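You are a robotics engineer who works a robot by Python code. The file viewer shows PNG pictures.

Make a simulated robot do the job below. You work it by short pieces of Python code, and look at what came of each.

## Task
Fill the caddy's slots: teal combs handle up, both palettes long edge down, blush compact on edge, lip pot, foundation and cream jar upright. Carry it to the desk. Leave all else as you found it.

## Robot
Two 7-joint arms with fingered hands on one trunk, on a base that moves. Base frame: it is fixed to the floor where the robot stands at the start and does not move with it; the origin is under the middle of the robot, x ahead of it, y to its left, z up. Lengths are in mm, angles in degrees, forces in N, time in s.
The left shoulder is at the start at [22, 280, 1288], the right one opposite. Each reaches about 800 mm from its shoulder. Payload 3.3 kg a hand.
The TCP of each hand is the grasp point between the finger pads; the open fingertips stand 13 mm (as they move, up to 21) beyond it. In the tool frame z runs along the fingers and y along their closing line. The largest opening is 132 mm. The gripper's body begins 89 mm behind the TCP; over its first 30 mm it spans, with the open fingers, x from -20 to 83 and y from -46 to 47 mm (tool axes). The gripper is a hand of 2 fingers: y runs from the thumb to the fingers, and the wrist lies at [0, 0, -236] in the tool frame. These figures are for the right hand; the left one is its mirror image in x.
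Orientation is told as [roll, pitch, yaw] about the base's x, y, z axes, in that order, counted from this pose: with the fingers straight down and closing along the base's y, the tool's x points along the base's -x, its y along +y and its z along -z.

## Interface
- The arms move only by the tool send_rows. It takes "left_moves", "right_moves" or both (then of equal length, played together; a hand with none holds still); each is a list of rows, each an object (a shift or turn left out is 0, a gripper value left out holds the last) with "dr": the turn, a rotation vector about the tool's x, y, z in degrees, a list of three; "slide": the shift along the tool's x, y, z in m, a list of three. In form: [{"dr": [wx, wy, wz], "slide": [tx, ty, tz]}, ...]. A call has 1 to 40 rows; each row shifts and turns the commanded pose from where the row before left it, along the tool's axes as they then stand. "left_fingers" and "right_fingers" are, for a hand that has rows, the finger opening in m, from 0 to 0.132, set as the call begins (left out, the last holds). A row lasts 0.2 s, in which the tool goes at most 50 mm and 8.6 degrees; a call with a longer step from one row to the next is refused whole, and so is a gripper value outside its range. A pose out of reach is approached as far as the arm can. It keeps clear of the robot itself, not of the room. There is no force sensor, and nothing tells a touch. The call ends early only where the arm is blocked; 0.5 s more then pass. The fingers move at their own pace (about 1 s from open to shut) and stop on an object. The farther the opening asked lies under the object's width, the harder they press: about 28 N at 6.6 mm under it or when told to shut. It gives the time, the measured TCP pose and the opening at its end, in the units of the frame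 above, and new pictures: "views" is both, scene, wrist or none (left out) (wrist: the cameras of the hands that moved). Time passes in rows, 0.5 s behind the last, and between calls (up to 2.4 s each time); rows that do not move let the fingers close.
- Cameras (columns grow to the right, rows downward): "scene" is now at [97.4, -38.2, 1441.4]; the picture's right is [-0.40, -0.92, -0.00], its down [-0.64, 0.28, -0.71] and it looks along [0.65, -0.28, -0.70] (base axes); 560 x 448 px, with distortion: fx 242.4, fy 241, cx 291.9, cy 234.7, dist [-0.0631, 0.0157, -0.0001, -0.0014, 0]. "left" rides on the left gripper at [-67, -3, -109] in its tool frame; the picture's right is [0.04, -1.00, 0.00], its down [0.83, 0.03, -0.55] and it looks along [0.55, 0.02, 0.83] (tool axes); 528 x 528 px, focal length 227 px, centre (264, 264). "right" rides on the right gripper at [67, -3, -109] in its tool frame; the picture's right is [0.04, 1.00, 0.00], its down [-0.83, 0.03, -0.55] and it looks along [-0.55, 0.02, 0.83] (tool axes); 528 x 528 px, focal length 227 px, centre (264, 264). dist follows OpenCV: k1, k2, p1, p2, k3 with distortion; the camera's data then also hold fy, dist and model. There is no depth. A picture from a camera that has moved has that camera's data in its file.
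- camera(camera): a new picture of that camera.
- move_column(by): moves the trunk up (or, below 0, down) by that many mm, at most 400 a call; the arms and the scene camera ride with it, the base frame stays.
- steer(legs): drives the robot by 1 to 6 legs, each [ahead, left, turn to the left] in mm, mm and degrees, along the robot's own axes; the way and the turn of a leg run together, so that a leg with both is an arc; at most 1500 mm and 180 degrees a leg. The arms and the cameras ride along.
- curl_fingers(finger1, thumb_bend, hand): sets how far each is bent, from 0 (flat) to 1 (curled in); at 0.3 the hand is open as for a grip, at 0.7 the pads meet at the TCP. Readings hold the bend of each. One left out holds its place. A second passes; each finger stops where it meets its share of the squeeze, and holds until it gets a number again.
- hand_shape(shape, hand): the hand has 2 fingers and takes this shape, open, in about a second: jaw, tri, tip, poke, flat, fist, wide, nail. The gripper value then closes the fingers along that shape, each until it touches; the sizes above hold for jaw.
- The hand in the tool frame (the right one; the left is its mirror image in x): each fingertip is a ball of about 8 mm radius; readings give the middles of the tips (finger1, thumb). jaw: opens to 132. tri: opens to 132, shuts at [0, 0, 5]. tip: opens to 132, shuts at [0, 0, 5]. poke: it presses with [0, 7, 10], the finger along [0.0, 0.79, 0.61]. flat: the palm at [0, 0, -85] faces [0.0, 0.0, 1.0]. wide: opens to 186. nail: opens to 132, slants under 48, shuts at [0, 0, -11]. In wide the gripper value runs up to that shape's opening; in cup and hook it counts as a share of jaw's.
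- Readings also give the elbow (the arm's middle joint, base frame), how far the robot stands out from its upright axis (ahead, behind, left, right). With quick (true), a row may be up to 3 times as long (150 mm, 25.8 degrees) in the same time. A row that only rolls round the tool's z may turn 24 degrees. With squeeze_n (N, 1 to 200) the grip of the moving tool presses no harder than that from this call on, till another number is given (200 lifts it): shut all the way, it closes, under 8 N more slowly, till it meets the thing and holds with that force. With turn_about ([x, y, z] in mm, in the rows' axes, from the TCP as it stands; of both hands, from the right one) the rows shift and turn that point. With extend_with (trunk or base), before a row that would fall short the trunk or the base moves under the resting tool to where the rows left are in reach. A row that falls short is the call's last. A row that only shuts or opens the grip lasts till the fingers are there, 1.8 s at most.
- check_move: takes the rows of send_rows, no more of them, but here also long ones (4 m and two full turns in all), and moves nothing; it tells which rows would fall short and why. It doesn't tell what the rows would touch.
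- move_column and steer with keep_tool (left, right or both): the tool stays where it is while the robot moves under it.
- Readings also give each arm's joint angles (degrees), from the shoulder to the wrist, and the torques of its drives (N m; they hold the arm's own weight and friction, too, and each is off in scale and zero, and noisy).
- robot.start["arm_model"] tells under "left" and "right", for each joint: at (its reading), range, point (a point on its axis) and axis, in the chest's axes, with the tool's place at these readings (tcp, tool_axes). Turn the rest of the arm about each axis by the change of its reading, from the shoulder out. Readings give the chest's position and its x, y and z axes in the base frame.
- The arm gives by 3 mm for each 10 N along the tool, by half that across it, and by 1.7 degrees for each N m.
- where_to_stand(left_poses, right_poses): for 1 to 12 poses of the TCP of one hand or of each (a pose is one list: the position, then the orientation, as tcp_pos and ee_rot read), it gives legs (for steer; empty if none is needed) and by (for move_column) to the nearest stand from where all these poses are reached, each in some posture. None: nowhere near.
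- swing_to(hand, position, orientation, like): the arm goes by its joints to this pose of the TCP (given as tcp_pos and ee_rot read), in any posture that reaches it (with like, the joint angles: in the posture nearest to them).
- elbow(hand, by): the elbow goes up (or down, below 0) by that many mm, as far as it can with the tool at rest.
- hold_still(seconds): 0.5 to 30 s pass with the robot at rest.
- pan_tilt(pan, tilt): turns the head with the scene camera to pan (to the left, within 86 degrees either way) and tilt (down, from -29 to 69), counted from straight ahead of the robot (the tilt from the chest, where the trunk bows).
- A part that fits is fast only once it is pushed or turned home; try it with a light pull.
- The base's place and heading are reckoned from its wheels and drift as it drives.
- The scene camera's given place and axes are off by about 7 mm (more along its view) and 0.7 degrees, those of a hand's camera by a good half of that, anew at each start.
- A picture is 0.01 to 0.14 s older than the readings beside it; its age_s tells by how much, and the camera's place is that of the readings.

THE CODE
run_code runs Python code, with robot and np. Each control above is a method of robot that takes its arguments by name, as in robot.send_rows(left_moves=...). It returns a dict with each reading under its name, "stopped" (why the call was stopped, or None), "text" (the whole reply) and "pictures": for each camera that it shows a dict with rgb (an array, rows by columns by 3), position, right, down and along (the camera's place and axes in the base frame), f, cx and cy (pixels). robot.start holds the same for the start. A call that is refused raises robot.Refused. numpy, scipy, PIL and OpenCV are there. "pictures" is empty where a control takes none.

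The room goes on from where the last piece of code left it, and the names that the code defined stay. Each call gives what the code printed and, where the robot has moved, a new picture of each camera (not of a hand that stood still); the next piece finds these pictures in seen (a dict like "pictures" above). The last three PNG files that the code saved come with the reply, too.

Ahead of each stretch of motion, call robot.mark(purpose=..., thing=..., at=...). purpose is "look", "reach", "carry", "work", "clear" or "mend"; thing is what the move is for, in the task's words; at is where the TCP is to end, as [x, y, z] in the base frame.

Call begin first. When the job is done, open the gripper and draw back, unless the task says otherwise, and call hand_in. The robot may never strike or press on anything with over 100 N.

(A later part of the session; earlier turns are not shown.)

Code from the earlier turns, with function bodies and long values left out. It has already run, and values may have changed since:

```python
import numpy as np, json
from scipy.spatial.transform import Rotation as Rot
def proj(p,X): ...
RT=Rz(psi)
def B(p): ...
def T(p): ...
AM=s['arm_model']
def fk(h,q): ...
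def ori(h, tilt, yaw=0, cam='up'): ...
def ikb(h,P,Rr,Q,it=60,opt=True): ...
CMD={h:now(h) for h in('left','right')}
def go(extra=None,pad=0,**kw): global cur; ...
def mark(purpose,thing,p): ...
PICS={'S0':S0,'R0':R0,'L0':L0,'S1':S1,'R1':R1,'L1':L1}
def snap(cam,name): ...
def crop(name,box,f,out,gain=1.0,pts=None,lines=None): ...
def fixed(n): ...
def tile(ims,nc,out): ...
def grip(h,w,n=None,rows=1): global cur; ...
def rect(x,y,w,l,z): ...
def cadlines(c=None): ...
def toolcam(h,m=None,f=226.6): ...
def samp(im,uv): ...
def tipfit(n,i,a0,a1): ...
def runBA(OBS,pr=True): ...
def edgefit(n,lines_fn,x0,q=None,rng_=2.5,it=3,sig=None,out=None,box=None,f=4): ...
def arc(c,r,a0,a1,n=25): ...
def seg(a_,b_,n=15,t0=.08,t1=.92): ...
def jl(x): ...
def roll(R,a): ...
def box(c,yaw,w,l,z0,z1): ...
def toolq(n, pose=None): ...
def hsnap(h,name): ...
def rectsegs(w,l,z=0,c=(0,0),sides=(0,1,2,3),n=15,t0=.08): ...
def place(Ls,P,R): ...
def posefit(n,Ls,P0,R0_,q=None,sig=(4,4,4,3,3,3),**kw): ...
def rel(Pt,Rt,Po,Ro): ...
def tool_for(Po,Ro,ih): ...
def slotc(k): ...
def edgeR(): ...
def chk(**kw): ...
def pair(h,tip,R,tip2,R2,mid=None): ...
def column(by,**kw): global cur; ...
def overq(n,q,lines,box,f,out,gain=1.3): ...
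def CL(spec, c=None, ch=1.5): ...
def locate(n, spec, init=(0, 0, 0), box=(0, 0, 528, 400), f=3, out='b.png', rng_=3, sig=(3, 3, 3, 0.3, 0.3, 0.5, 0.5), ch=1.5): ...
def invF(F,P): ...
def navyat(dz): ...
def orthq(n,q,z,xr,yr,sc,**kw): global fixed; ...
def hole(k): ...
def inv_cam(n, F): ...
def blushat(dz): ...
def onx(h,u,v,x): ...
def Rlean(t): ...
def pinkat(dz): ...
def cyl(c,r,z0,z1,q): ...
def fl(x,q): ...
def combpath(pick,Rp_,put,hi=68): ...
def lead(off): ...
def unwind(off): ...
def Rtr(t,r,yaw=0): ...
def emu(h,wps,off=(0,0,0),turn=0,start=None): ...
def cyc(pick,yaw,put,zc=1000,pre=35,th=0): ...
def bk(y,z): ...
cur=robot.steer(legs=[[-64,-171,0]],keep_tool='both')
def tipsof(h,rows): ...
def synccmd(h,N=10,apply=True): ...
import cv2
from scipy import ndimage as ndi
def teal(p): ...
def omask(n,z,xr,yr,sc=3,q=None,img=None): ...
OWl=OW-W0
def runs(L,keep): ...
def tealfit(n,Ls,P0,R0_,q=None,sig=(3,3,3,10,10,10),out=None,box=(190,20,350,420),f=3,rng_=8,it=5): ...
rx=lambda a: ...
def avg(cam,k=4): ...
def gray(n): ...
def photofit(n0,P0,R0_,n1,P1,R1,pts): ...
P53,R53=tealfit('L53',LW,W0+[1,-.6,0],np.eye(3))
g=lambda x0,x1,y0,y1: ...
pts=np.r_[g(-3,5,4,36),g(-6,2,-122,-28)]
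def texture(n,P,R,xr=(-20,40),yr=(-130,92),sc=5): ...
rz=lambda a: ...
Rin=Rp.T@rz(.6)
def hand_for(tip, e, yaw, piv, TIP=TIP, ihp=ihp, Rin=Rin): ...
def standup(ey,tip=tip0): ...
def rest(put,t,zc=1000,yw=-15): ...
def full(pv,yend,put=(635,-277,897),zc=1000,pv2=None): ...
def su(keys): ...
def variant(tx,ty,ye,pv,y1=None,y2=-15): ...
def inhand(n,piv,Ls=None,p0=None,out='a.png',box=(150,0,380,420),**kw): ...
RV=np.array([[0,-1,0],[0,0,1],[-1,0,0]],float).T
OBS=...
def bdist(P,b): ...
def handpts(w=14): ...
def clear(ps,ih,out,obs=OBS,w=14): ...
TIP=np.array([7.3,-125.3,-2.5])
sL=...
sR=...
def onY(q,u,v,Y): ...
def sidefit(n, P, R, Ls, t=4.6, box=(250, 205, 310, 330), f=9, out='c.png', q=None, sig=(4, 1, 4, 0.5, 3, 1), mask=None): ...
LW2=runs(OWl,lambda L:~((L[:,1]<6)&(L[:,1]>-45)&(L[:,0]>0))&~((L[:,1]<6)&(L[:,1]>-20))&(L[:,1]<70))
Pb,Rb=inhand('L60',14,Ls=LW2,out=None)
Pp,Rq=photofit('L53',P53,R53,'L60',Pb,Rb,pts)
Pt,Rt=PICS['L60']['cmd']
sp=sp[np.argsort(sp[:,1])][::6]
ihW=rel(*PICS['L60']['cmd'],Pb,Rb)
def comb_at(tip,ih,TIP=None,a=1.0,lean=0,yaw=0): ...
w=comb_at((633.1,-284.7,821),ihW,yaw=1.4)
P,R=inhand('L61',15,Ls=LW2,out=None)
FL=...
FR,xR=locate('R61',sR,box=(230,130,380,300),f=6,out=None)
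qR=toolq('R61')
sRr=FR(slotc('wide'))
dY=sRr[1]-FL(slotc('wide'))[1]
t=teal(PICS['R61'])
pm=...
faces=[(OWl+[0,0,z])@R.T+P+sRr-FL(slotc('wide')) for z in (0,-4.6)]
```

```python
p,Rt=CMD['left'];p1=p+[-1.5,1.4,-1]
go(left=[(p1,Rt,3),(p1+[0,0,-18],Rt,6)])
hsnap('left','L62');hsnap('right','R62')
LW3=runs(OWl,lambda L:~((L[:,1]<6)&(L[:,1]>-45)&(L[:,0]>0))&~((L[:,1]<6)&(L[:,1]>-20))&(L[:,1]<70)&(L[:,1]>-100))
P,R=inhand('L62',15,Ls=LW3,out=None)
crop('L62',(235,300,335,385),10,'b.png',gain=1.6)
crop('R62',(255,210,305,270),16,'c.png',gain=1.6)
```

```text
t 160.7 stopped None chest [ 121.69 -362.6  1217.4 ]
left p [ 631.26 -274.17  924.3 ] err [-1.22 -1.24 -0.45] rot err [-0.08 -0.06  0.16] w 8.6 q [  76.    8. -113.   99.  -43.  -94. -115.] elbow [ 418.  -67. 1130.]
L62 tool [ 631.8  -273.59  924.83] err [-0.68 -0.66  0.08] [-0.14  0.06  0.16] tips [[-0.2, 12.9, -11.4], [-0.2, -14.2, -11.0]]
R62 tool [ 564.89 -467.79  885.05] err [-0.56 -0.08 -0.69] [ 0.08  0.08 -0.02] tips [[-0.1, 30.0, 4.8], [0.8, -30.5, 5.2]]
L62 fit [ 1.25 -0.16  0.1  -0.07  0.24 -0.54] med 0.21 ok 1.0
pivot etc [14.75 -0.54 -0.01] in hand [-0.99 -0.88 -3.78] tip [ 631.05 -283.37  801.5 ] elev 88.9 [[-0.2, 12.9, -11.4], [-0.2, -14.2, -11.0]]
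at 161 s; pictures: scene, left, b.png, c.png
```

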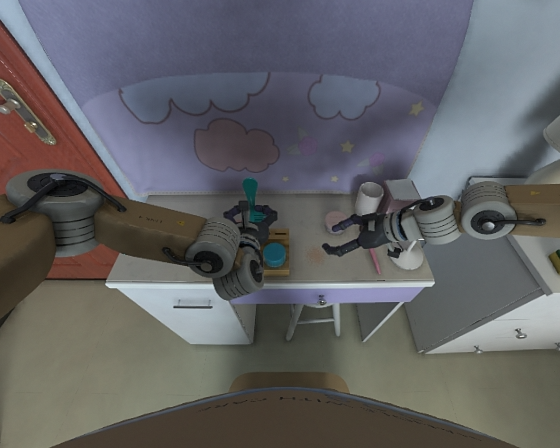

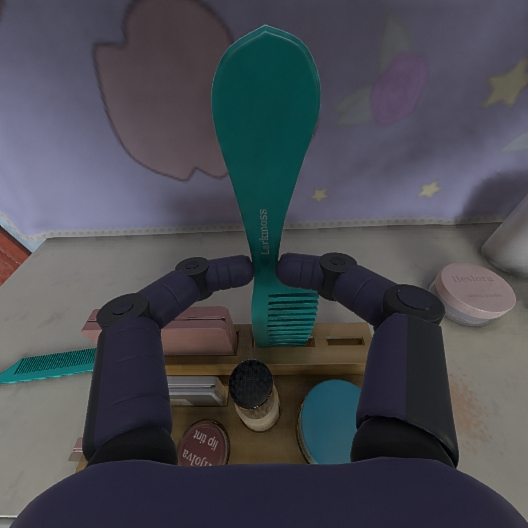

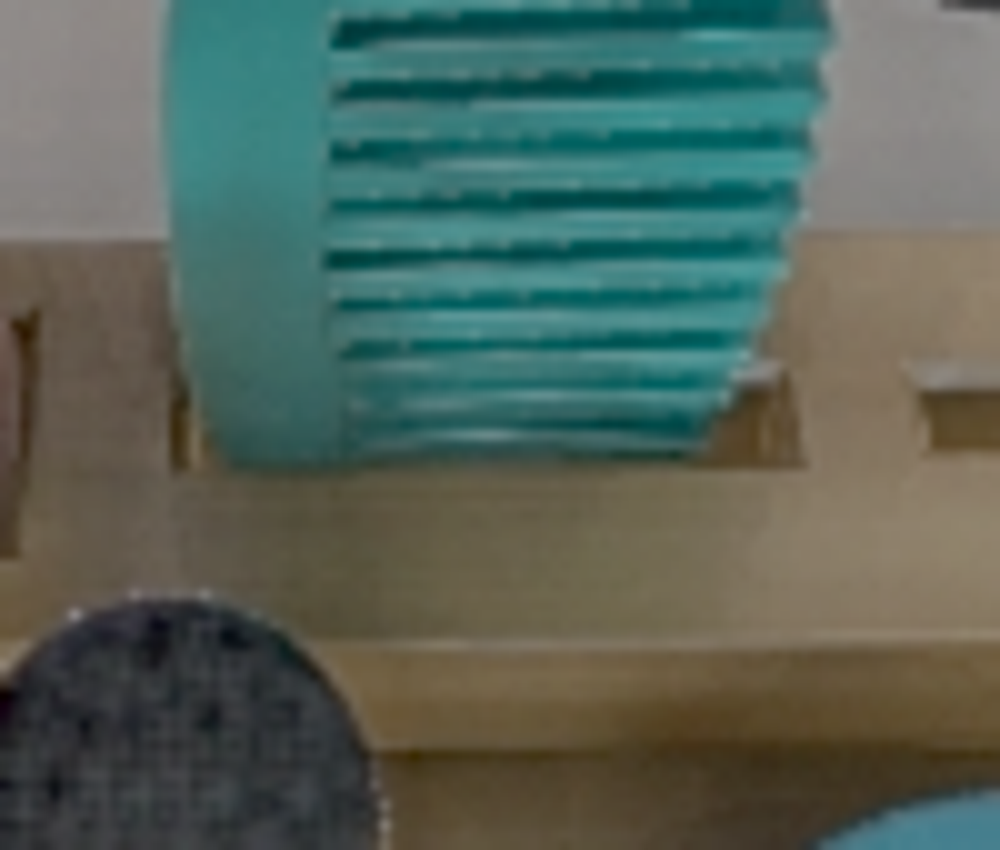

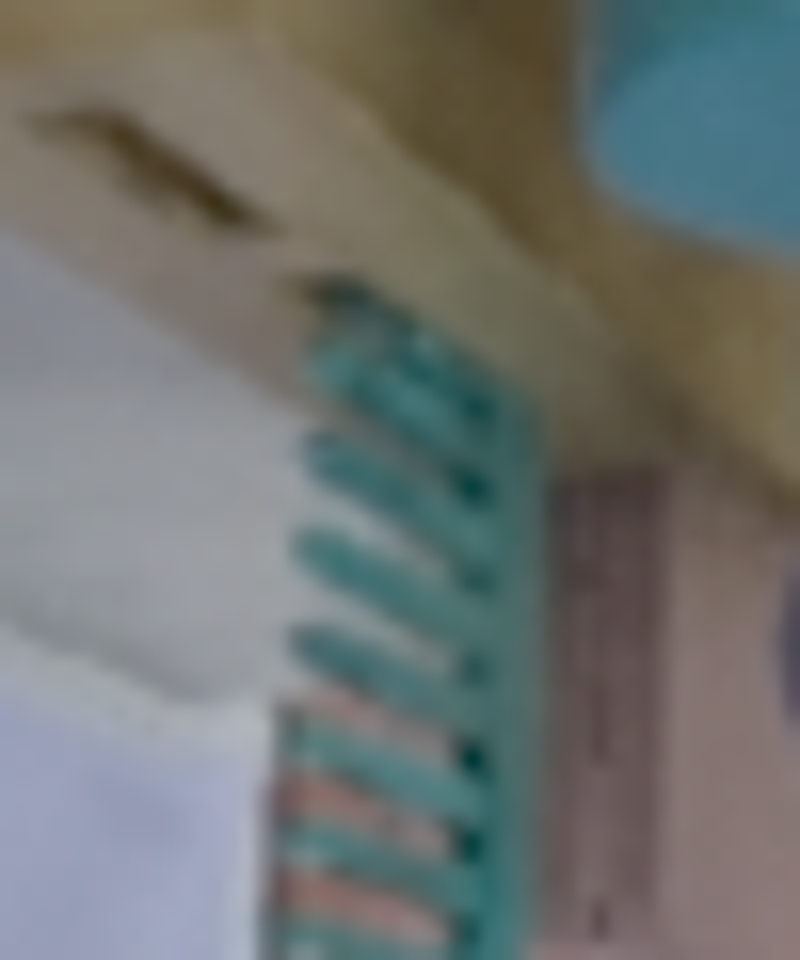

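```python
p,Rt=CMD['left']
go(left=[(p+[0.6,-0.2,-25],Rt,8)])
hsnap('left','L63')
LW3=runs(OWl,lambda L:~((L[:,1]<6)&(L[:,1]>-45)&(L[:,0]>0))&~((L[:,1]<6)&(L[:,1]>-20))&(L[:,1]<70)&(L[:,1]>-78))
P,R=inhand('L63',15,Ls=LW3,out=None)
mark('clear','wide teal comb',p+[-45,0,-10])
grip('left',0.036,rows=1)
hsnap('left','L64');hsnap('right','R64')
P,R=inhand('L64',15,Ls=LW3,out='a.png',p0=np.array([5,0,-4.]),sig=(8,8,8,10,10,10),rng_=14)
crop('R64',(240,200,330,400),5,'c.png',gain=1.6)
```

```text
t 162.2 stopped None chest [ 121.6  -362.63 1217.4 ]
left p [ 633.52 -272.53  899.5 ] err [ 0.44  0.6  -0.25] rot err [-0.08 -0.06  0.06] w 8.6 q [  76.    5. -120.   94.  -41.  -92. -110.] elbow [ 419.  -83. 1127.]
L63 tool [ 631.28 -272.52  900.  ] err [-1.8   0.62  0.26] [-0.02  0.02  0.11] tips [[-0.2, 12.9, -11.4], [-0.2, -14.2, -11.0]]
L63 fit [ 2.23 -0.2  -0.59 -0.23 -0.25 -1.82] med 0.2 ok 1.0
pivot etc [15.21 -1.85 -0.01] in hand [-0.57 -0.96 -2.66] tip [ 633.49 -284.03  775.86] elev 88.8 [[-0.2, 12.9, -11.4], [-0.2, -14.2, -11.0]]
t 163.5 stopped None chest [ 121.6  -362.63 1217.4 ]
left p [ 633.8  -272.42  899.9 ] err [0.72 0.71 0.15] rot err [-0.05 -0.06  0.16] w 34.6 q [  76.    5. -119.   94.  -41.  -92. -110.] elbow [ 419.  -84. 1129.]
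L64 tool [ 631.56 -272.37  900.42] err [-1.51  0.76  0.67] [-0.03  0.07  0.12] tips [[-0.4, 26.2, -10.6], [0.1, -27.8, -10.7]]
R64 tool [ 564.89 -467.79  885.05] err [-0.56 -0.08 -0.7 ] [ 0.08  0.08 -0.02] tips [[-0.1, 30.0, 4.8], [0.8, -30.5, 5.2]]
L64 fit [ 6.22  0.31 -7.89 -1.2   1.75 -2.64] med 0.23 ok 1.0
pivot etc [13.17 -2.74  0.78] in hand [10.99  0.01  4.07] tip [ 632.39 -284.77  763.11] elev 87.2 [[-0.4, 26.2, -10.6], [0.1, -27.8, -10.7]]
at 164 s; pictures: scene, left, a.png, c.png
```

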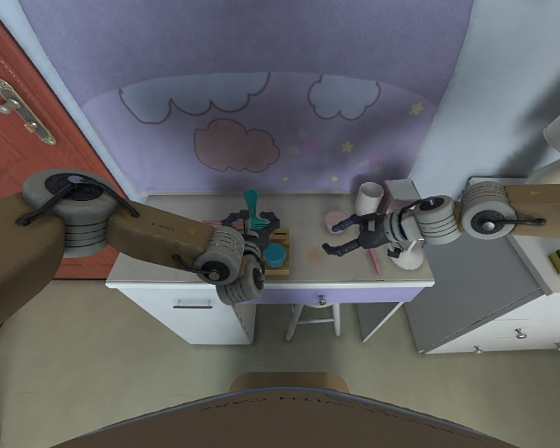

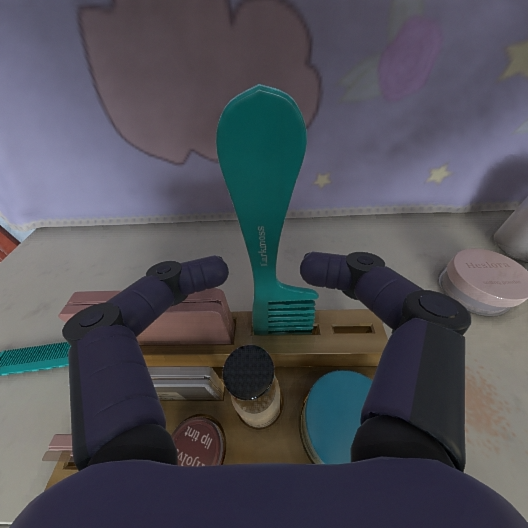

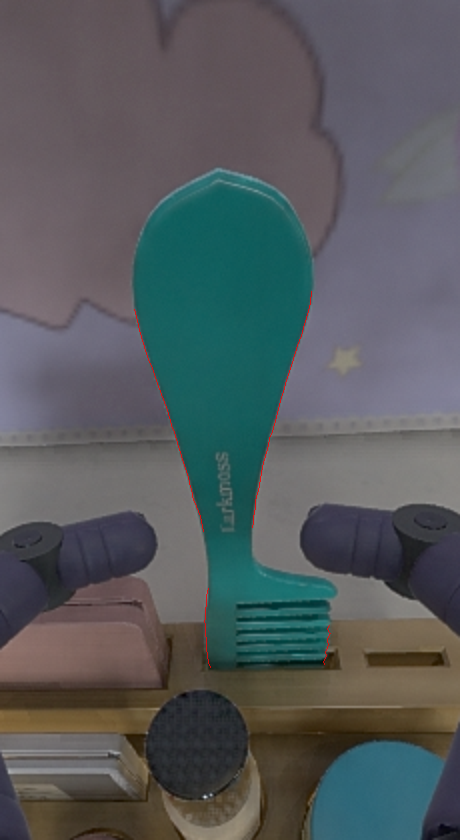

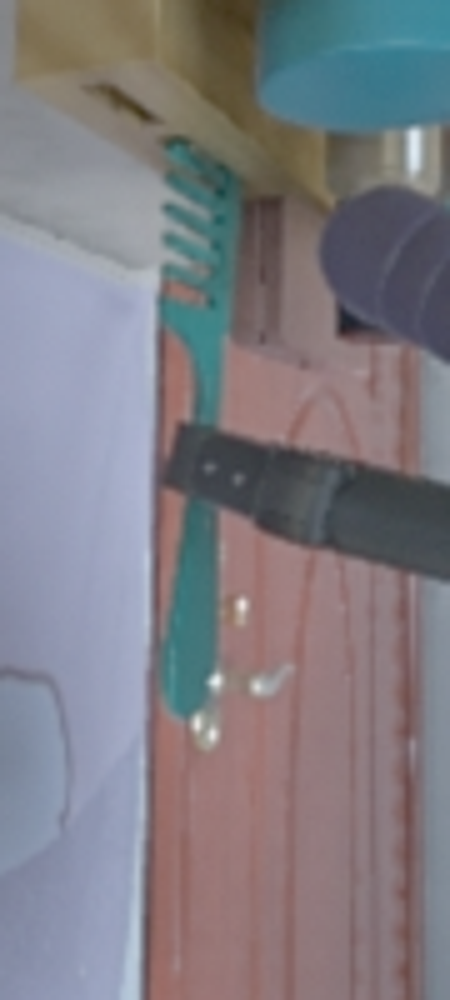

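```python
OBS['wide']=((627,-312,800),(646,-258,978))
a=orthq('L59',toolq('L59'),758.5,(585,660),(-95,140),5);b=orthq('L50',fixed('L50'),758.5,(585,660),(-95,140),5);c=orthq('L58',toolq('L58'),758.5,(585,660),(-95,140),5)
tile([a,b,c],1,'a.png')
p,Rt=CMD['left']
Rt1=ori('left',0,97.3,'up')
back=[(p+[-38,0,10],Rt,25),(np.array([578,-245,935.]),ori('left',64,-10,'up')),(np.array([590,-150,940.]),ori('left',48,-10,'up')),(np.array([612,-30,870.]),ori('left',24,35,'up')),(np.array([622,11,783.]),Rt1)]
ps=chk(left=back);clear(ps['left'],None,None,w=26)
```

```text
22 rows: ok
{('hand', 'found'): (30.9, 0), ('hand', 'wide'): (6.7, 0)}
at 164 s; pictures: scene, a.png
```

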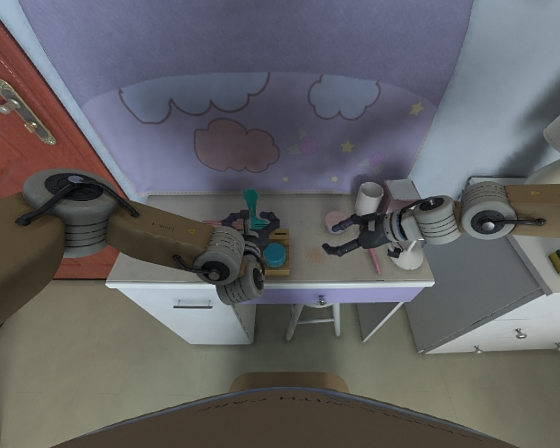

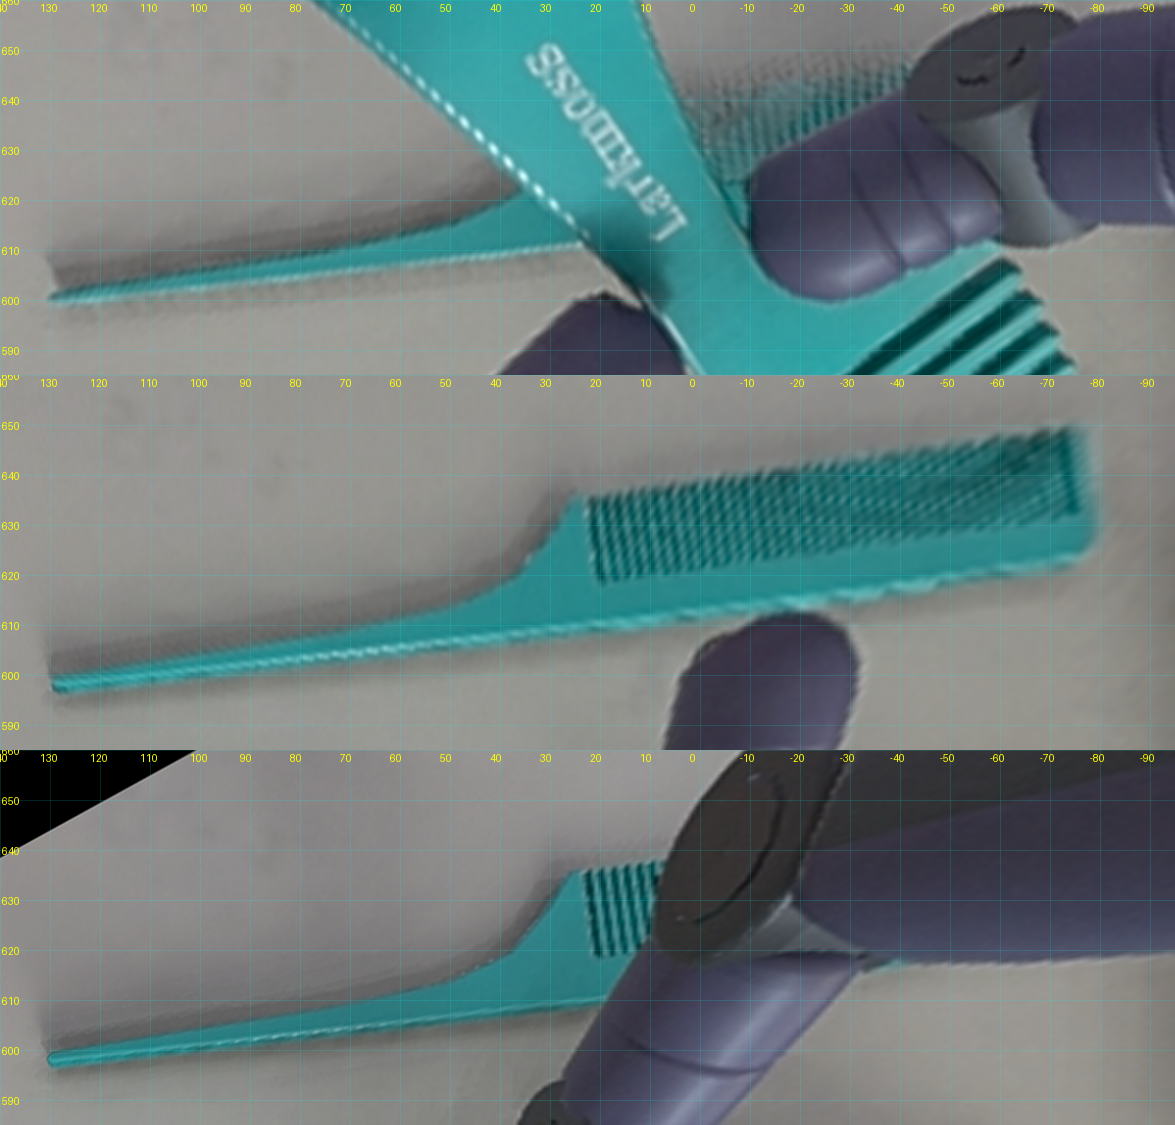

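```python
Rt1=ori('left',0,97.5,'up')
back[-1]=(np.array([623.8,12,781.]),Rt1)
mark('reach','teal tail comb',(623.8,12,751))
go(left=back,extra=dict(left_fingers=0.038),pad=1)
hsnap('left','L65');snap('scene','S65')
orthq('L65',toolq('L65'),758.5,(585,660),(-95,140),5,name='a.png')
```

```text
t 168.5 stopped None chest [ 122.23 -360.67 1214.8 ]
left p [626.08  14.22 781.6 ] err [2.28 2.22 0.6 ] rot err [0.17 0.22 0.  ] w 37.3 q [  80.   13. -132.   18.  -60.   36.  -62.] elbow [ 417.  -40. 1142.]
L65 tool [625.17  12.95 779.48] err [ 1.37  0.95 -1.52] [ 0.17  0.29 -0.03] tips [[0.2, 27.2, -10.1], [0.1, -27.8, -10.7]]
at 168 s; pictures: scene, left, a.png
```

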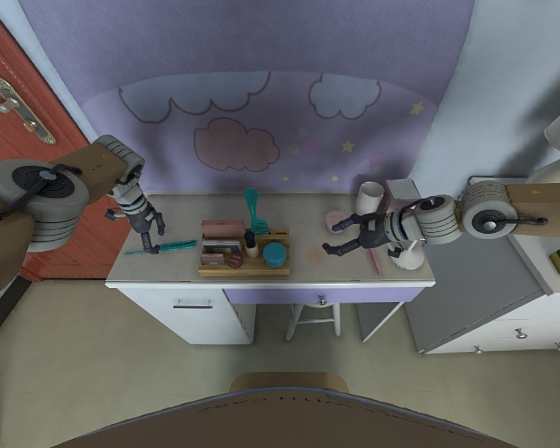

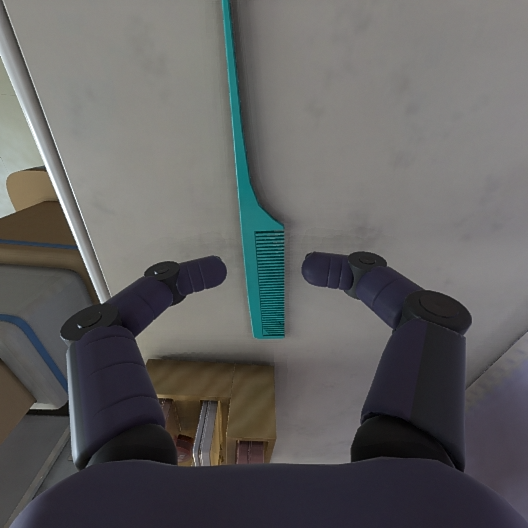

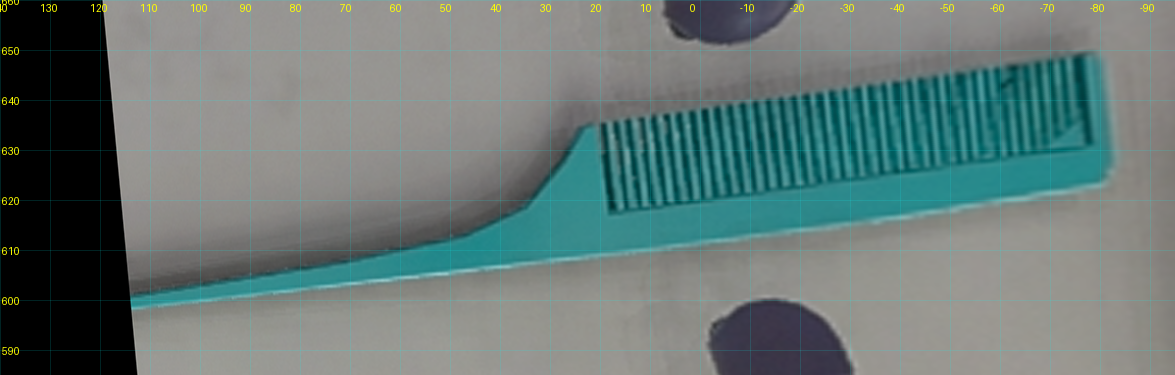

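```python
xr,yr,sc=(590,660),(-95,113),6
m=omask('L65',758.5,xr,yr,sc);m=(m>.6).astype(np.uint8);m=ndi.binary_fill_holes(cv2.morphologyEx(m,cv2.MORPH_CLOSE,np.ones((15,15),np.uint8))).astype(np.uint8)
cs,_=cv2.findContours(m,cv2.RETR_EXTERNAL,cv2.CHAIN_APPROX_NONE);c=max(cs,key=len)[:,0].astype(float)
c=ndi.gaussian_filter1d(c,4,axis=0,mode='wrap')[::10]
OT=np.c_[xr[1]-c[:,1]/sc,yr[1]-c[:,0]/sc,np.full(len(c),758.5)]
T0=np.array([623.1,10.5,758.5]);OTl=(OT-T0)@rz(7.7)
for y0 in (-88,-80,-60,-40,-20,0,8,30,60,90):
    k=np.abs(OTl[:,1]-y0)<1.7;print(y0,OTl[k,0].min().round(1),OTl[k,0].max().round(1),end=' | ')
print(OTl[:,1].min())
TIPT=np.array([0,OTl[:,1].min(),-1.6])
Rt1=ori('left',0,97.7,'up')
ihT=(np.array([0,0,-4.5]),Rin@rx(5))
pk=np.array([623.1,10.5,750.])
def trT(ih,zc=985):
    hov=comb_at((630.4,-340.3,826),ih,TIP=TIPT,a=0);top=comb_at((634,-338,866),ih,TIP=TIPT,a=0,lean=6)
    return [(pk+[0,0,40],Rt1),(np.array([612,-30,880.]),ori('left',24,35,'up')),(np.array([600,-150,975.]),ori('left',48,-10,'up')),(np.array([590,-270,985.]),ori('left',62,-15,'up')),(np.array([605,-340,975.]),ori('left',74,-8,'up')),top,hov]
w=[(pk,Rt1)]+trT(ihT)+[comb_at((630.4,-340.3,786),ihT,TIP=TIPT,a=0)]
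ps=chk(left=w);print(emu('left',w));clear(ps['left'],ihT,np.r_[OTl,[[-14,120,0]]],w=20)
for off in ((0,0,-50),(0,0,-100)): print(off,emu('left',w,off))
```

```text
-88 -12.5 14.3 | -80 -12.7 14.1 | -60 -13.1 13.9 | -40 -13.3 13.8 | -20 -13.3 13.7 | 0 -13.2 13.5 | 8 -13.0 13.5 | 30 -12.6 -1.7 | 60 -11.9 -6.4 | 90 -11.3 -7.4 | -93.43070721081745
26 rows: ["left hand would fall short: row 22, 23, 24, 25, 26 (row 22: the arm would meet the robot's body; short by 26.0 mm and 5.0 degrees; the last pose is in reach with the trunk moved by -50.0 mm; with extend_with the robot looks for a place from which the rows are in reach)"]
6,7,8,9:the robot's body 39.0/8.0
{('comb', 'pal'): (34.6, 4), ('comb', 'found'): (30.3, 20), ('hand', 'found'): (4.1, 25), ('comb', 'navy'): (31.3, 6), ('comb', 'blush'): (34.9, 8), ('comb', 'rear'): (0.0, 24), ('comb', 'jar'): (29.8, 25), ('hand', 'jar'): (26.2, 25), ('comb', 'front'): (17.8, 25), ('comb', 'wide'): (13.5, 22), ('hand', 'wide'): (-7.7, 23)}
(0, 0, -50) 6,7,8,9:the robot's body 34.0/6.0
(0, 0, -100) 6,7,8,9:the robot's body 24.0/5.0
at 168 s; pictures: scene
```

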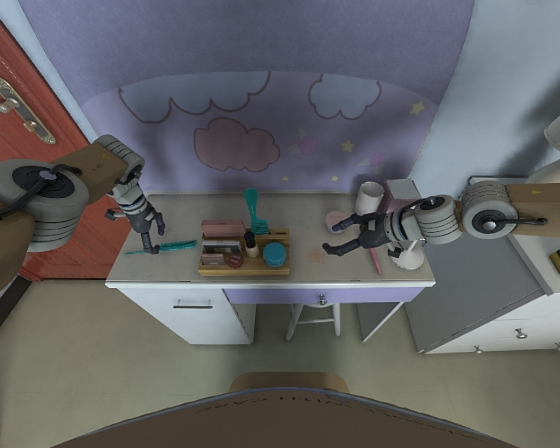

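```python
def trT(ih,xs=(600,600,612),z=985,ys=(-10,-15,-8)):
    hov=comb_at((630.4,-340.3,826),ih,TIP=TIPT,a=0);top=comb_at((628,-340,866),ih,TIP=TIPT,a=0,lean=4)
    return [(pk+[0,0,40],Rt1),(np.array([612,-30,880.]),ori('left',24,35,'up')),(np.array([xs[0],-150,z-10.]),ori('left',48,ys[0],'up')),(np.array([xs[1],-270,z]),ori('left',62,ys[1],'up')),(np.array([xs[2],-340,z-10]),ori('left',72,ys[2],'up')),top,hov,comb_at((630.4,-340.3,790),ih,TIP=TIPT,a=0)]
for off in ((0,0,0),(0,0,-60),(0,0,-150),(0,0,-250),(0,0,60),(0,-30,-60),(0,-60,-60),(0,-80,-100),(-40,0,-100),(-40,-40,-150),(30,-60,-60)):
    print(off,[emu('left',[(pk,Rt1)]+trT((np.array([0,0,-4.5]),Rin@rx(pv))),off) for pv in (0,14)])
```

```text
(0, 0, 0) ["6,7,8,9:the robot's body 23.0/4.0", "6,7,8,9:the robot's body 23.0/4.0"]
(0, 0, -60) ["6,7,8,9:the robot's body 18.0/3.0", "6,7,8,9:the robot's body 18.0/3.0"]
(0, 0, -150) ["7,8,9:the robot's body 29.0/16.0", "7,8,9:the robot's body 29.0/8.0"]
(0, 0, -250) ["7,8,9:the robot's body 15.0/8.0", "8,9:the robot's body 37.0/4.0"]
(0, 0, 60) ['1,2,8,9:joint 3 53.0/0.0', '1,2:joint 3 53.0/0.0']
(0, -30, -60) ["6,7,8,9:the robot's body 14.0/2.0", "6,7,8,9:the robot's body 14.0/2.0"]
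(0, -60, -60) ["6,7,8,9:the robot's body 10.0/2.0", "6,7,8,9:the robot's body 10.0/2.0"]
(0, -80, -100) ["7,8,9:the robot's body 27.0/15.0", "8,9:the robot's body 39.0/4.0"]
(-40, 0, -100) ['1,2,7,8,9:joint 3 38.0/0.0', '1,2:joint 3 38.0/0.0']
(-40, -40, -150) ['1,2,3,7,8,9:joint 3 63.0/0.0', '1,2,3:joint 3 63.0/0.0']
(30, -60, -60) ["6,7,8,9:the robot's body 40.0/7.0", "6,7,8,9:the robot's body 40.0/7.0"]
at 168 s; pictures: scene
```

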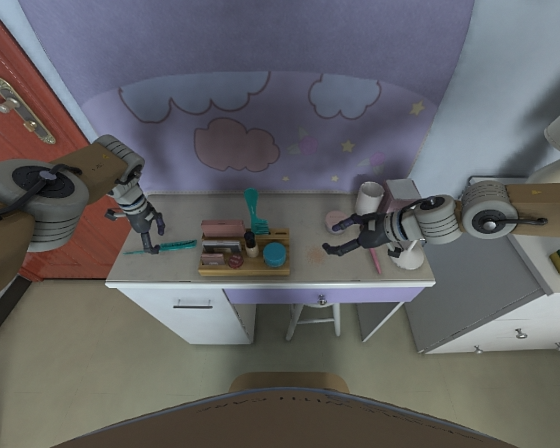

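```python
print(emu('left',cyc(pk,7.7,(630,-340,881),zc=975)))
ih=(np.array([0,0,-4.5]),Rin@rx(8))
pp,Rpp=comb_at((630.4,-340.3,790),ih,TIP=TIPT,a=0)
def manifold(h,p,R,chest=None,N=300):
    c=np.array(cur['chest position']) if chest is None else B(chest);A=np.array(cur['chest axes']).T
    P=A.T@(B(p)-c);Rr=A.T@RT@R;rg=np.array(AM[h]['range']);rng=np.random.default_rng(0)
    Q=rng.uniform(rg[:,0],rg[:,1],(N,7));Q,m=ikb(h,np.tile(P,(N,1)),np.tile(Rr,(N,1,1)),Q,it=60,opt=False)
    Q=Q[m>0];m=m[m>0];o=np.argsort(Q[:,1]);out=[]
    for i in o:
        if not any(np.abs(Q[i]-u).max()<9 for u in out):
            out.append(Q[i]);el=T(c+A@fk(h,Q[i])[2][3]);print(Q[i].round(),'marg',m[i].round(),'elbow',el.round())
manifold('left',pp,Rpp)
print();manifold('left',pk,Rt1)
```

```text
ok
[  6. -22. -37.  72.  41.   2.  77.] marg 0.0 elbow [ 184. -206.  955.]
[  72.  -22. -134.   63.  -69.  -82.  -73.] marg 0.0 elbow [ 379. -210. 1110.]
[  72.  -19. -130.   66.  -61.  -86.  -83.] marg 4.0 elbow [ 387. -194. 1108.]
[ 10. -18. -46.  70.  49.  -3.  84.] marg 5.0 elbow [ 201. -189.  951.]
[  72.  -15. -129.   70.  -50.  -89.  -95.] marg 8.0 elbow [ 394. -178. 1108.]
[ 16. -14. -57.  67.  57. -10.  93.] marg 9.0 elbow [ 223. -174.  951.]
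[  73.  -13. -129.   73.  -35.  -90. -108.] marg 10.0 elbow [ 399. -165. 1108.]
[ 21. -11. -68.  65.  64. -18. 101.] marg 12.0 elbow [ 246. -161.  955.]
[  73.  -11. -132.   76.  -20.  -91. -121.] marg 12.0 elbow [ 402. -156. 1109.]
[  65.  -11. -143.   67.   58.  -87.  171.] marg 1.0 elbow [ 383. -150. 1068.]
[  69.  -10. -143.   72.   41.  -90. -172.] marg 0.0 elbow [ 394. -149. 1087.]
[  73.  -10. -134.   76.   -9.  -91. -130.] marg 13.0 elbow [ 403. -151. 1108.]
[  71.  -10. -141.   75.   27.  -91. -159.] marg 6.0 elbow [ 399. -148. 1097.]
[  73.  -10. -137.   77.    5.  -91. -141.] marg 10.0 elbow [ 402. -148. 1106.]
[ 26.  -9. -78.  63.  69. -26. 107.] marg 14.0 elbow [ 265. -153.  961.]
[  54.   -9. -131.   59.   76.  -73.  145.] marg 8.0 elbow [ 353. -147. 1026.]
[  47.   -8. -119.   58.   78.  -62.  134.] marg 6.0 elbow [ 335. -145. 1007.]
[ 33.  -8. -91.  60.  74. -37. 115.] marg 10.0 elbow [ 289. -147.  973.]
[  42.   -7. -108.   58.   78.  -52.  126.] marg 6.0 elbow [ 318. -144.  992.]

[ 58.   2.  17.  21.  47. -72. 132.] marg 13.0 elbow [ 399.  -63. 1078.]
[ 63.   3.  24.  12.  49. -64. 129.] marg 4.0 elbow [ 409.  -56. 1101.]
[ 52.   3.  10.  31.  39. -80. 141.] marg 23.0 elbow [ 384.  -61. 1054.]
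[ 48.   5.   7.  39.  25. -85. 155.] marg 17.0 elbow [ 370.  -53. 1036.]
[ 46.   6.   7.  42.  14. -87. 165.] marg 7.0 elbow [ 364.  -46. 1028.]
[  72.    7. -146.    8.  -49.   49.  -51.] marg 0.0 elbow [ 408.  -58. 1098.]
[  45.    9.    8.   42.  -13.  -87. -172.] marg 0.0 elbow [ 360.  -29. 1028.]
[ 77.  10. 146.  21.  48.  41.  44.] marg 0.0 elbow [ 411.  -17. 1122.]
[  76.   10. -142.   18.  -48.   43.  -50.] marg 5.0 elbow [ 414.  -44. 1116.]
[  46.   11.    8.   40.  -22.  -86. -163.] marg 9.0 elbow [ 363.  -22. 1033.]
[  80.   13. -146.   28.  -42.   40.  -42.] marg 1.0 elbow [ 417.  -28. 1135.]
[  51.   14.    3.   31.  -39.  -80. -146.] marg 23.0 elbow [ 374.   -7. 1054.]
[  64.   16.  -16.    8.  -49.  -61. -134.] marg 0.0 elbow [ 403.   -6. 1108.]
[  58.   17.   -8.   18.  -48.  -69. -135.] marg 10.0 elbow [ 392.   -0. 1087.]
at 168 s; pictures: scene
```

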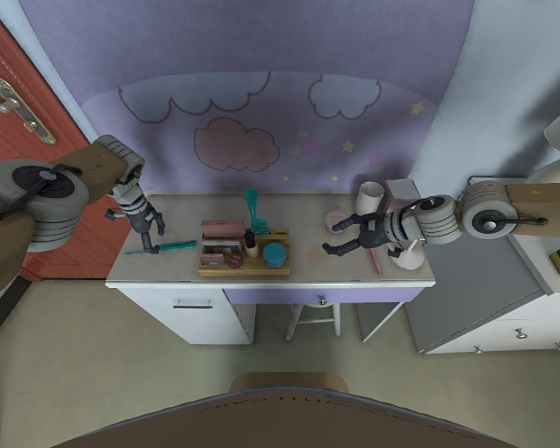

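```python
import itertools,time
def trT2(ih,x,z,yw,t1,t2,t3,zput=790):
    hov=comb_at((630.4,-340.3,826),ih,TIP=TIPT,a=0)
    return [(pk+[0,0,40],Rt1),(np.array([612,-30,880.]),ori('left',24,35,'up')),(np.array([x+10,-150,z-15.]),ori('left',t1,yw,'up')),(np.array([x,-270,z]),ori('left',t2,yw,'up')),(np.array([x+5,-342,z-10]),ori('left',t3,yw*.6,'up')),hov,comb_at((630.4,-340.3,zput),ih,TIP=TIPT,a=0)]
for x,z in ((605,990),(605,960),(640,1085)):
  for yw in (-35,-20,0,15):
    for ts in ((48,62,72),(55,75,82)):
        print(x,z,yw,ts,[emu('left',[(pk,Rt1)]+trT2((np.array([0,0,-4.5]),Rin@rx(pv)),x,z,yw,*ts)) for pv in (0,14)])
```

```text
605 990 -35 (48, 62, 72) ['ok', 'ok']
605 990 -35 (55, 75, 82) ['5,6,7,8:joint 3, 7 71.0/13.0', '5,6,7:joint 3, 7 71.0/13.0']
605 990 -20 (48, 62, 72) ['ok', 'ok']
605 990 -20 (55, 75, 82) ['5,6,7,8:joint 3, 7 41.0/7.0', '5,6:joint 3, 7 41.0/7.0']
605 990 0 (48, 62, 72) ["6,7,8:the robot's body 73.0/10.0", "6,7,8:the robot's body 73.0/10.0"]
605 990 0 (55, 75, 82) ["5,6,7,8:the robot's body 53.0/9.0", "5,6,7,8:the robot's body 53.0/9.0"]
605 990 15 (48, 62, 72) ["5,6,7,8:the robot's body 37.0/4.0", "5,6,7,8:the robot's body 37.0/4.0"]
605 990 15 (55, 75, 82) ["5,6,7,8:the robot's body 78.0/13.0", "5,6,7,8:the robot's body 78.0/13.0"]
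605 960 -35 (48, 62, 72) ['ok', 'ok']
605 960 -35 (55, 75, 82) ['5,6,7,8:joint 3, 7 100.0/16.0', '5,6,7:joint 3, 7 100.0/16.0']
605 960 -20 (48, 62, 72) ['ok', 'ok']
605 960 -20 (55, 75, 82) ['5,6,7,8:joint 3, 7 61.0/11.0', '5,6,7:joint 3, 7 61.0/11.0']
605 960 0 (48, 62, 72) ["6,7,8:the robot's body 70.0/10.0", "6,7,8:the robot's body 70.0/10.0"]
605 960 0 (55, 75, 82) ["5,6,7,8:the robot's body 56.0/9.0", "5,6,7,8:the robot's body 56.0/9.0"]
605 960 15 (48, 62, 72) ["5,6,7,8:the robot's body 39.0/5.0", "5,6,7,8:the robot's body 39.0/5.0"]
605 960 15 (55, 75, 82) ["5,6,7,8:the robot's body 80.0/14.0", "5,6,7,8:the robot's body 80.0/14.0"]
640 1085 -35 (48, 62, 72) ['ok', 'ok']
640 1085 -35 (55, 75, 82) ['ok', 'ok']
640 1085 -20 (48, 62, 72) ["7,8:the robot's body 115.0/16.0", "7,8:the robot's body 88.0/7.0"]
640 1085 -20 (55, 75, 82) ['ok', 'ok']
640 1085 0 (48, 62, 72) ["6,7,8:the robot's body 24.0/3.0", "6,7,8:the robot's body 24.0/3.0"]
640 1085 0 (55, 75, 82) ["5,6,7,8:the robot's body 8.0/1.0", "5,6,7,8:the robot's body 8.0/1.0"]
640 1085 15 (48, 62, 72) ["5,6,7,8:the robot's body 9.0/1.0", "5,6,7,8:the robot's body 9.0/1.0"]
640 1085 15 (55, 75, 82) ["5,6,7,8:the robot's body 49.0/8.0", "5,6,7,8:the robot's body 49.0/8.0"]
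at 168 s; pictures: scene
```

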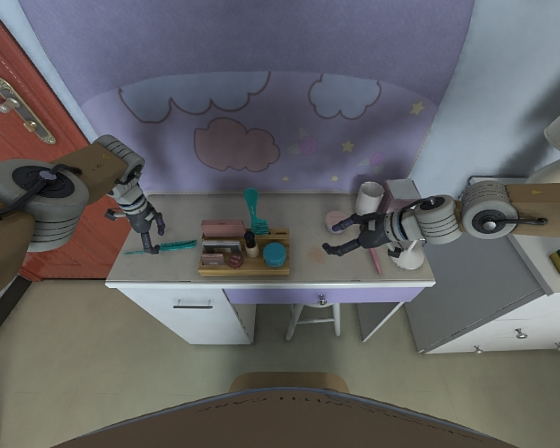

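```python
go(left=[(pk+[0,0,10],Rt1,14),(pk,Rt1,6)])
print(cur['left_fingertips'])
hsnap('left','L66')
LT=runs(OTl,lambda L:~((L[:,1]<16)&(L[:,1]>-22))&(L[:,1]<85))
P,R=tealfit('L66',LT,T0,rz(7.7),out='a.png',box=(190,0,350,400));print(P,Rot.from_matrix(R).as_rotvec(degrees=True),rel(*PICS['L66']['cmd'],P,R)[0])
```

```text
t 169.6 stopped None chest [ 121.8  -360.94 1214.9 ]
left p [624.44  12.08 750.4 ] err [1.34 1.58 0.4 ] rot err [ 0.27  0.24 -0.2 ] w 37.8 q [  76.   11. -143.   18.  -49.   43.  -51.] elbow [ 416.  -47. 1121.]
[[0.1, 26.8, -11.1], [0.1, -27.8, -10.7]]
L66 tool [624.16  11.27 751.09] err [1.06 0.77 1.09] [ 0.24  0.29 -0.14] tips [[0.1, 26.8, -11.1], [0.1, -27.8, -10.7]]
L66 fit [ 0.5   1.75  0.46  1.03 -0.06  0.1 ] med 0.21 ok 1.0
[623.6   12.25 758.96] [ 1.02 -0.13  7.8 ] [-1.67 -0.73 -8.96]
at 170 s; pictures: scene, left, a.png
```

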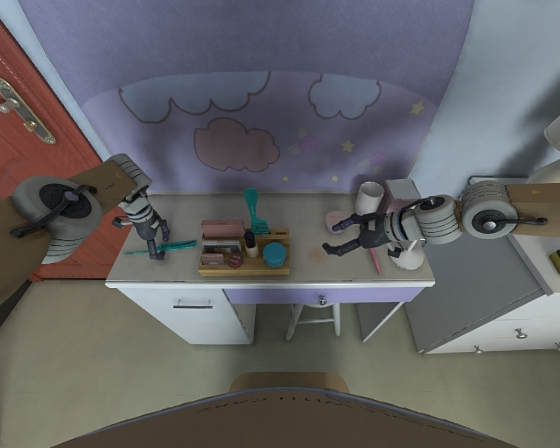

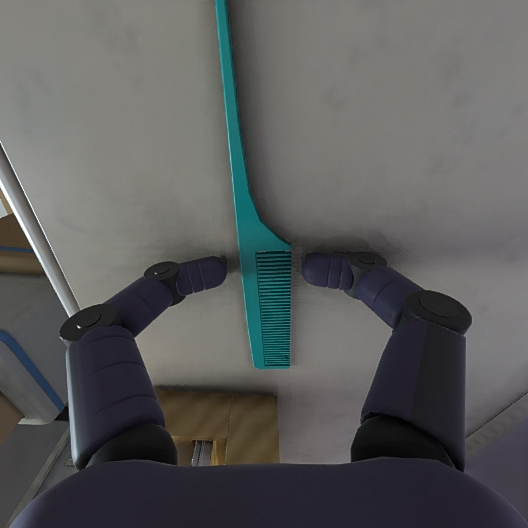

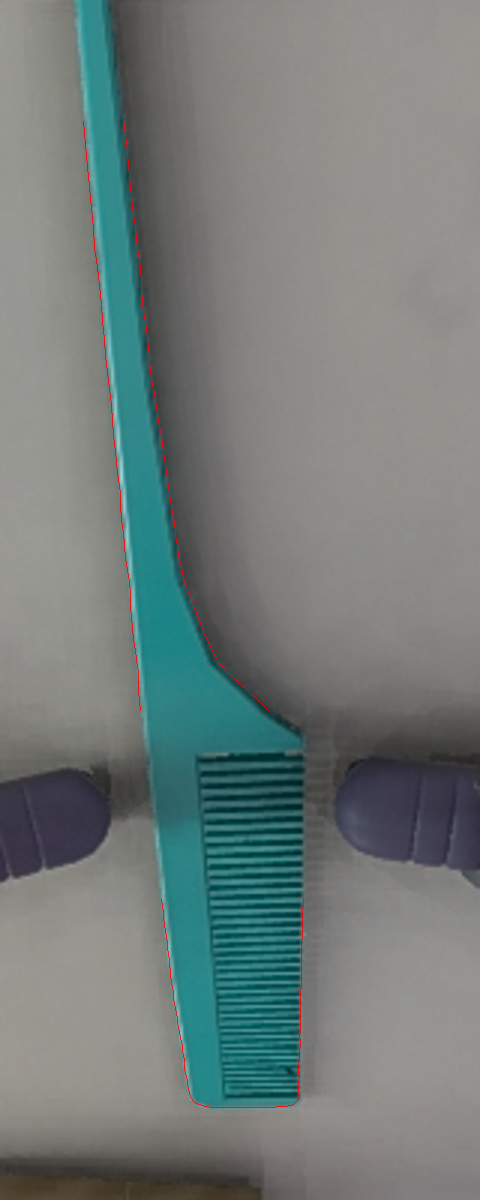

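```python
go(left=[(pk+[0.4,0,-0.9],Rt1,6)])
grip('left',0.0,n=10,rows=1)
hsnap('left','L67')
P,R=tealfit('L67',LT,T0+[.5,1.7,0],rz(7.7));print(P,Rot.from_matrix(R).as_rotvec(degrees=True),rel(*PICS['L67']['cmd'],P,R)[0],cur['left_fingertips'])
mark('carry','teal tail comb',(632,-340,880))
go(left=[(pk+[0.4,0,32],Rt1,8)])
hsnap('left','L68')
def inhandT(n,piv,p0=(-1.7,-.7,-5),Ls=None,out='a.png',box=(150,0,380,420),**kw):
    Pt,Rt=PICS[n]['cmd'];RinT=Rt1.T@rz(7.7)
    P,R=tealfit(n,Ls or LT,Pt+Rt@np.array(p0),Rt@RinT@rx(piv),out=out,box=box,f=2,**kw)
    print('pivot etc',Rot.from_matrix((Rt@RinT).T@R).as_rotvec(degrees=True),'in hand',rel(Pt,Rt,P,R)[0],'tip',P+R@TIPT,'elev',np.degrees(np.arcsin(R[2,1])).round(1),cur['left_fingertips'])
    return P,R
P,R=inhandT('L68',4,rng_=12)
```

```text
t 170.2 stopped None chest [ 122.34 -362.34 1214.8 ]
left p [624.82  12.22 750.1 ] err [1.32 1.72 1.  ] rot err [ 0.27  0.24 -0.2 ] w 38.4 q [  76.   11. -143.   18.  -48.   43.  -50.] elbow [ 411.  -47. 1116.]
t 170.9 stopped None chest [ 122.47 -362.4  1214.7 ]
left p [625.99  12.79 750.9 ] err [2.49 2.29 1.8 ] rot err [ 0.2   0.03 -0.2 ] w 28.6 q [  76.   11. -143.   18.  -48.   43.  -50.] elbow [ 411.  -47. 1116.]
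L67 tool [625.24  11.05 750.72] err [1.74 0.55 1.62] [ 0.23  0.14 -0.26] tips [[0.5, 20.9, -10.9], [-0.3, -22.0, -12.2]]
L67 fit [-0.26 -0.1   0.25  0.87  0.25  0.11] med 0.29 ok 1.0
[623.34  12.1  758.75] [0.88 0.19 7.81] [-1.6  -0.06 -9.65] [[0.5, 20.9, -10.9], [-0.3, -22.0, -12.2]]
t 172.6 stopped None chest [ 122.25 -362.38 1218.4 ]
left p [624.55  11.8  781.  ] err [ 1.05  1.3  -1.  ] rot err [ 0.19  0.13 -0.2 ] w 19.7 q [  79.   13. -131.   19.  -60.   34.  -62.] elbow [ 420.  -44. 1144.]
L68 tool [623.78  11.64 782.65] err [0.28 1.14 0.65] [ 0.21  0.15 -0.28] tips [[0.5, 17.2, -10.4], [0.1, -20.1, -11.5]]
L68 fit [ 0.04 -0.71  1.37 -2.71 -0.43 -0.42] med 0.29 ok 1.0
pivot etc [ 1.25 -0.08 -0.42] in hand [-0.99 -0.65 -6.37] tip [635.84 -81.06 784.73] elev 1.3 [[0.5, 17.2, -10.4], [0.1, -20.1, -11.5]]
at 173 s; pictures: scene, left, a.png
```

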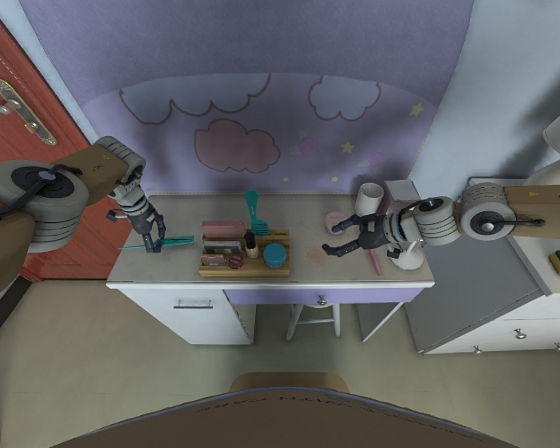

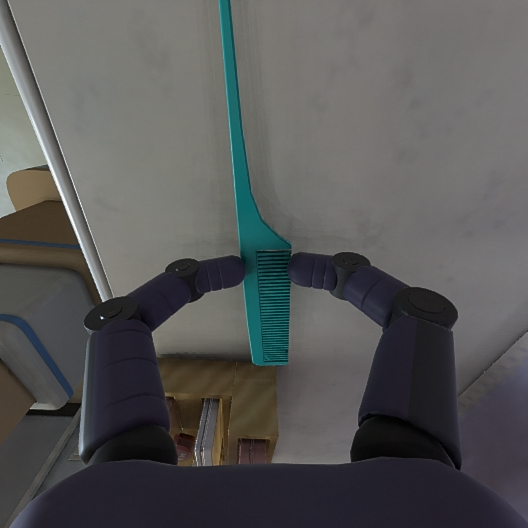

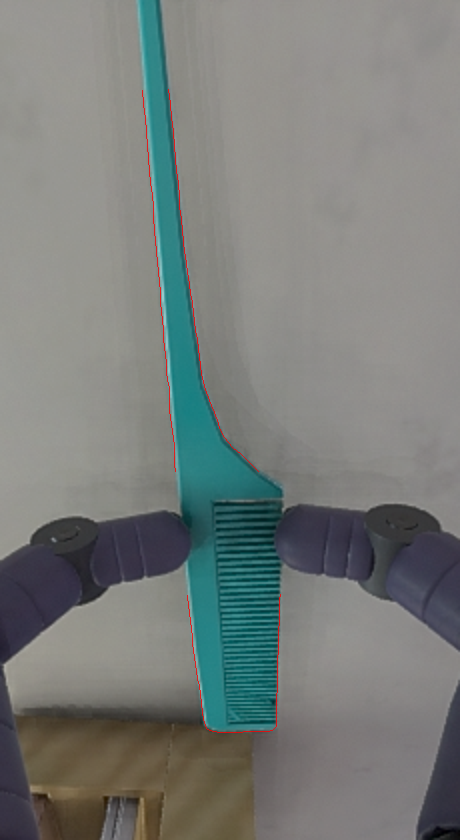

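```python
ihT=rel(*PICS['L68']['cmd'],P,R@rx(-.5))
OBS['wide']=((631,-299,870),(646,-260,978));OBS['widehead']=((629,-311,800),(637,-258,872))
OTf=np.r_[OTl,[[-9,y,0] for y in range(100,122,5)]]
def trT3(ih,x=588,z=985,yw=-26):
    hov=comb_at((630.4,-340.3,825),ih,TIP=TIPT,a=0)
    return [(np.array([618,-5,850.]),ori('left',10,70,'up')),(np.array([612,-45,905.]),ori('left',26,30,'up')),(np.array([x+12,-150,z-10.]),ori('left',48,yw+4,'up')),(np.array([x,-270,z]),ori('left',62,yw,'up')),(np.array([x+12,-344,z-15]),ori('left',73,yw*.6,'up')),(*hov,25)]
w=trT3(ihT);fin=comb_at((630.4,-340.3,792),ihT,TIP=TIPT,a=0);print(w[-1][0],fin[0])
ps=chk(left=w+[(*fin,10)],v=38,w=7);clear(ps['left'],ihT,OTf,w=19);clear([fin],ihT,None,w=25)
for yw in (-20,-32): chk(left=trT3(ihT,yw=yw)+[(*fin,10)],v=38,w=7)
```

```text
[ 635.16 -339.65  917.35] [ 635.16 -339.65  884.35]
32 rows: ok
{('comb', 'found'): (31.5, 23), ('hand', 'found'): (3.5, 31), ('comb', 'rear'): (0.0, 29), ('comb', 'jar'): (28.1, 27), ('hand', 'jar'): (23.2, 31), ('comb', 'front'): (18.2, 31), ('comb', 'wide'): (28.0, 28), ('hand', 'wide'): (1.9, 31), ('comb', 'widehead'): (15.8, 28), ('hand', 'widehead'): (5.1, 31)}
{('hand', 'found'): (2.5, 0), ('hand', 'jar'): (23.2, 0), ('hand', 'wide'): (1.9, 0), ('hand', 'widehead'): (4.7, 0)}
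30 rows: ok
33 rows: ok
at 173 s; pictures: scene
```

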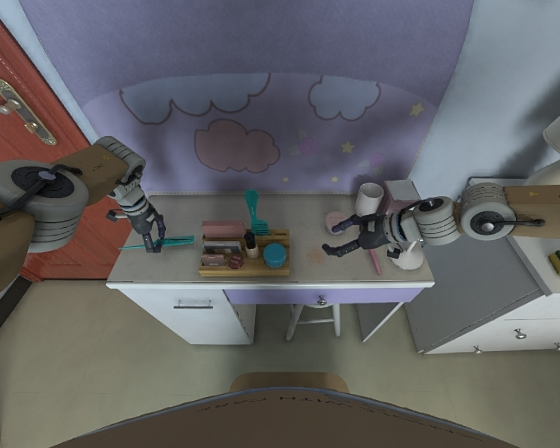

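```python
go(left=trT3(ihT,yw=-24),v=38,w=7,pad=1)
hsnap('left','L69');hsnap('right','R69')
P,R=inhandT('L69',1.2,p0=ihT[0],out=None)
crop('L69',(170,300,370,450),5,'a.png',gain=1.6)
crop('R69',(230,195,310,300),10,'c.png',gain=1.6)
```

```text
t 178.6 stopped None chest [ 121.7  -363.99 1215.1 ]
left p [ 633.56 -341.15  917.  ] err [-1.6  -1.5  -0.35] rot err [-0.22  0.26  0.03] w 0.1 q [  76.  -11. -138.   80.   -6.  -98. -127.] elbow [ 406. -159. 1125.]
L69 tool [ 633.84 -340.64  916.86] err [-1.32 -0.99 -0.5 ] [-0.14  0.32  0.18] tips [[0.2, 4.4, -10.7], [-0.7, -8.7, -12.6]]
R69 tool [ 565.83 -469.28  886.27] err [ 0.38 -1.57  0.53] [ 0.04 -0.01 -0.03] tips [[-0.1, 30.0, 4.8], [0.8, -30.5, 5.2]]
L69 fit [ 27.34 -31.17  -0.03  37.7   27.29  25.31] med 0.24 ok 0.27
pivot etc [-25.91  25.59 -37.64] in hand [ -1.08 -31.85  20.93] tip [ 607.13 -326.79  852.57] elev 44.4 [[0.2, 4.4, -10.7], [-0.7, -8.7, -12.6]]
at 180 s; pictures: scene, left, a.png, c.png
```

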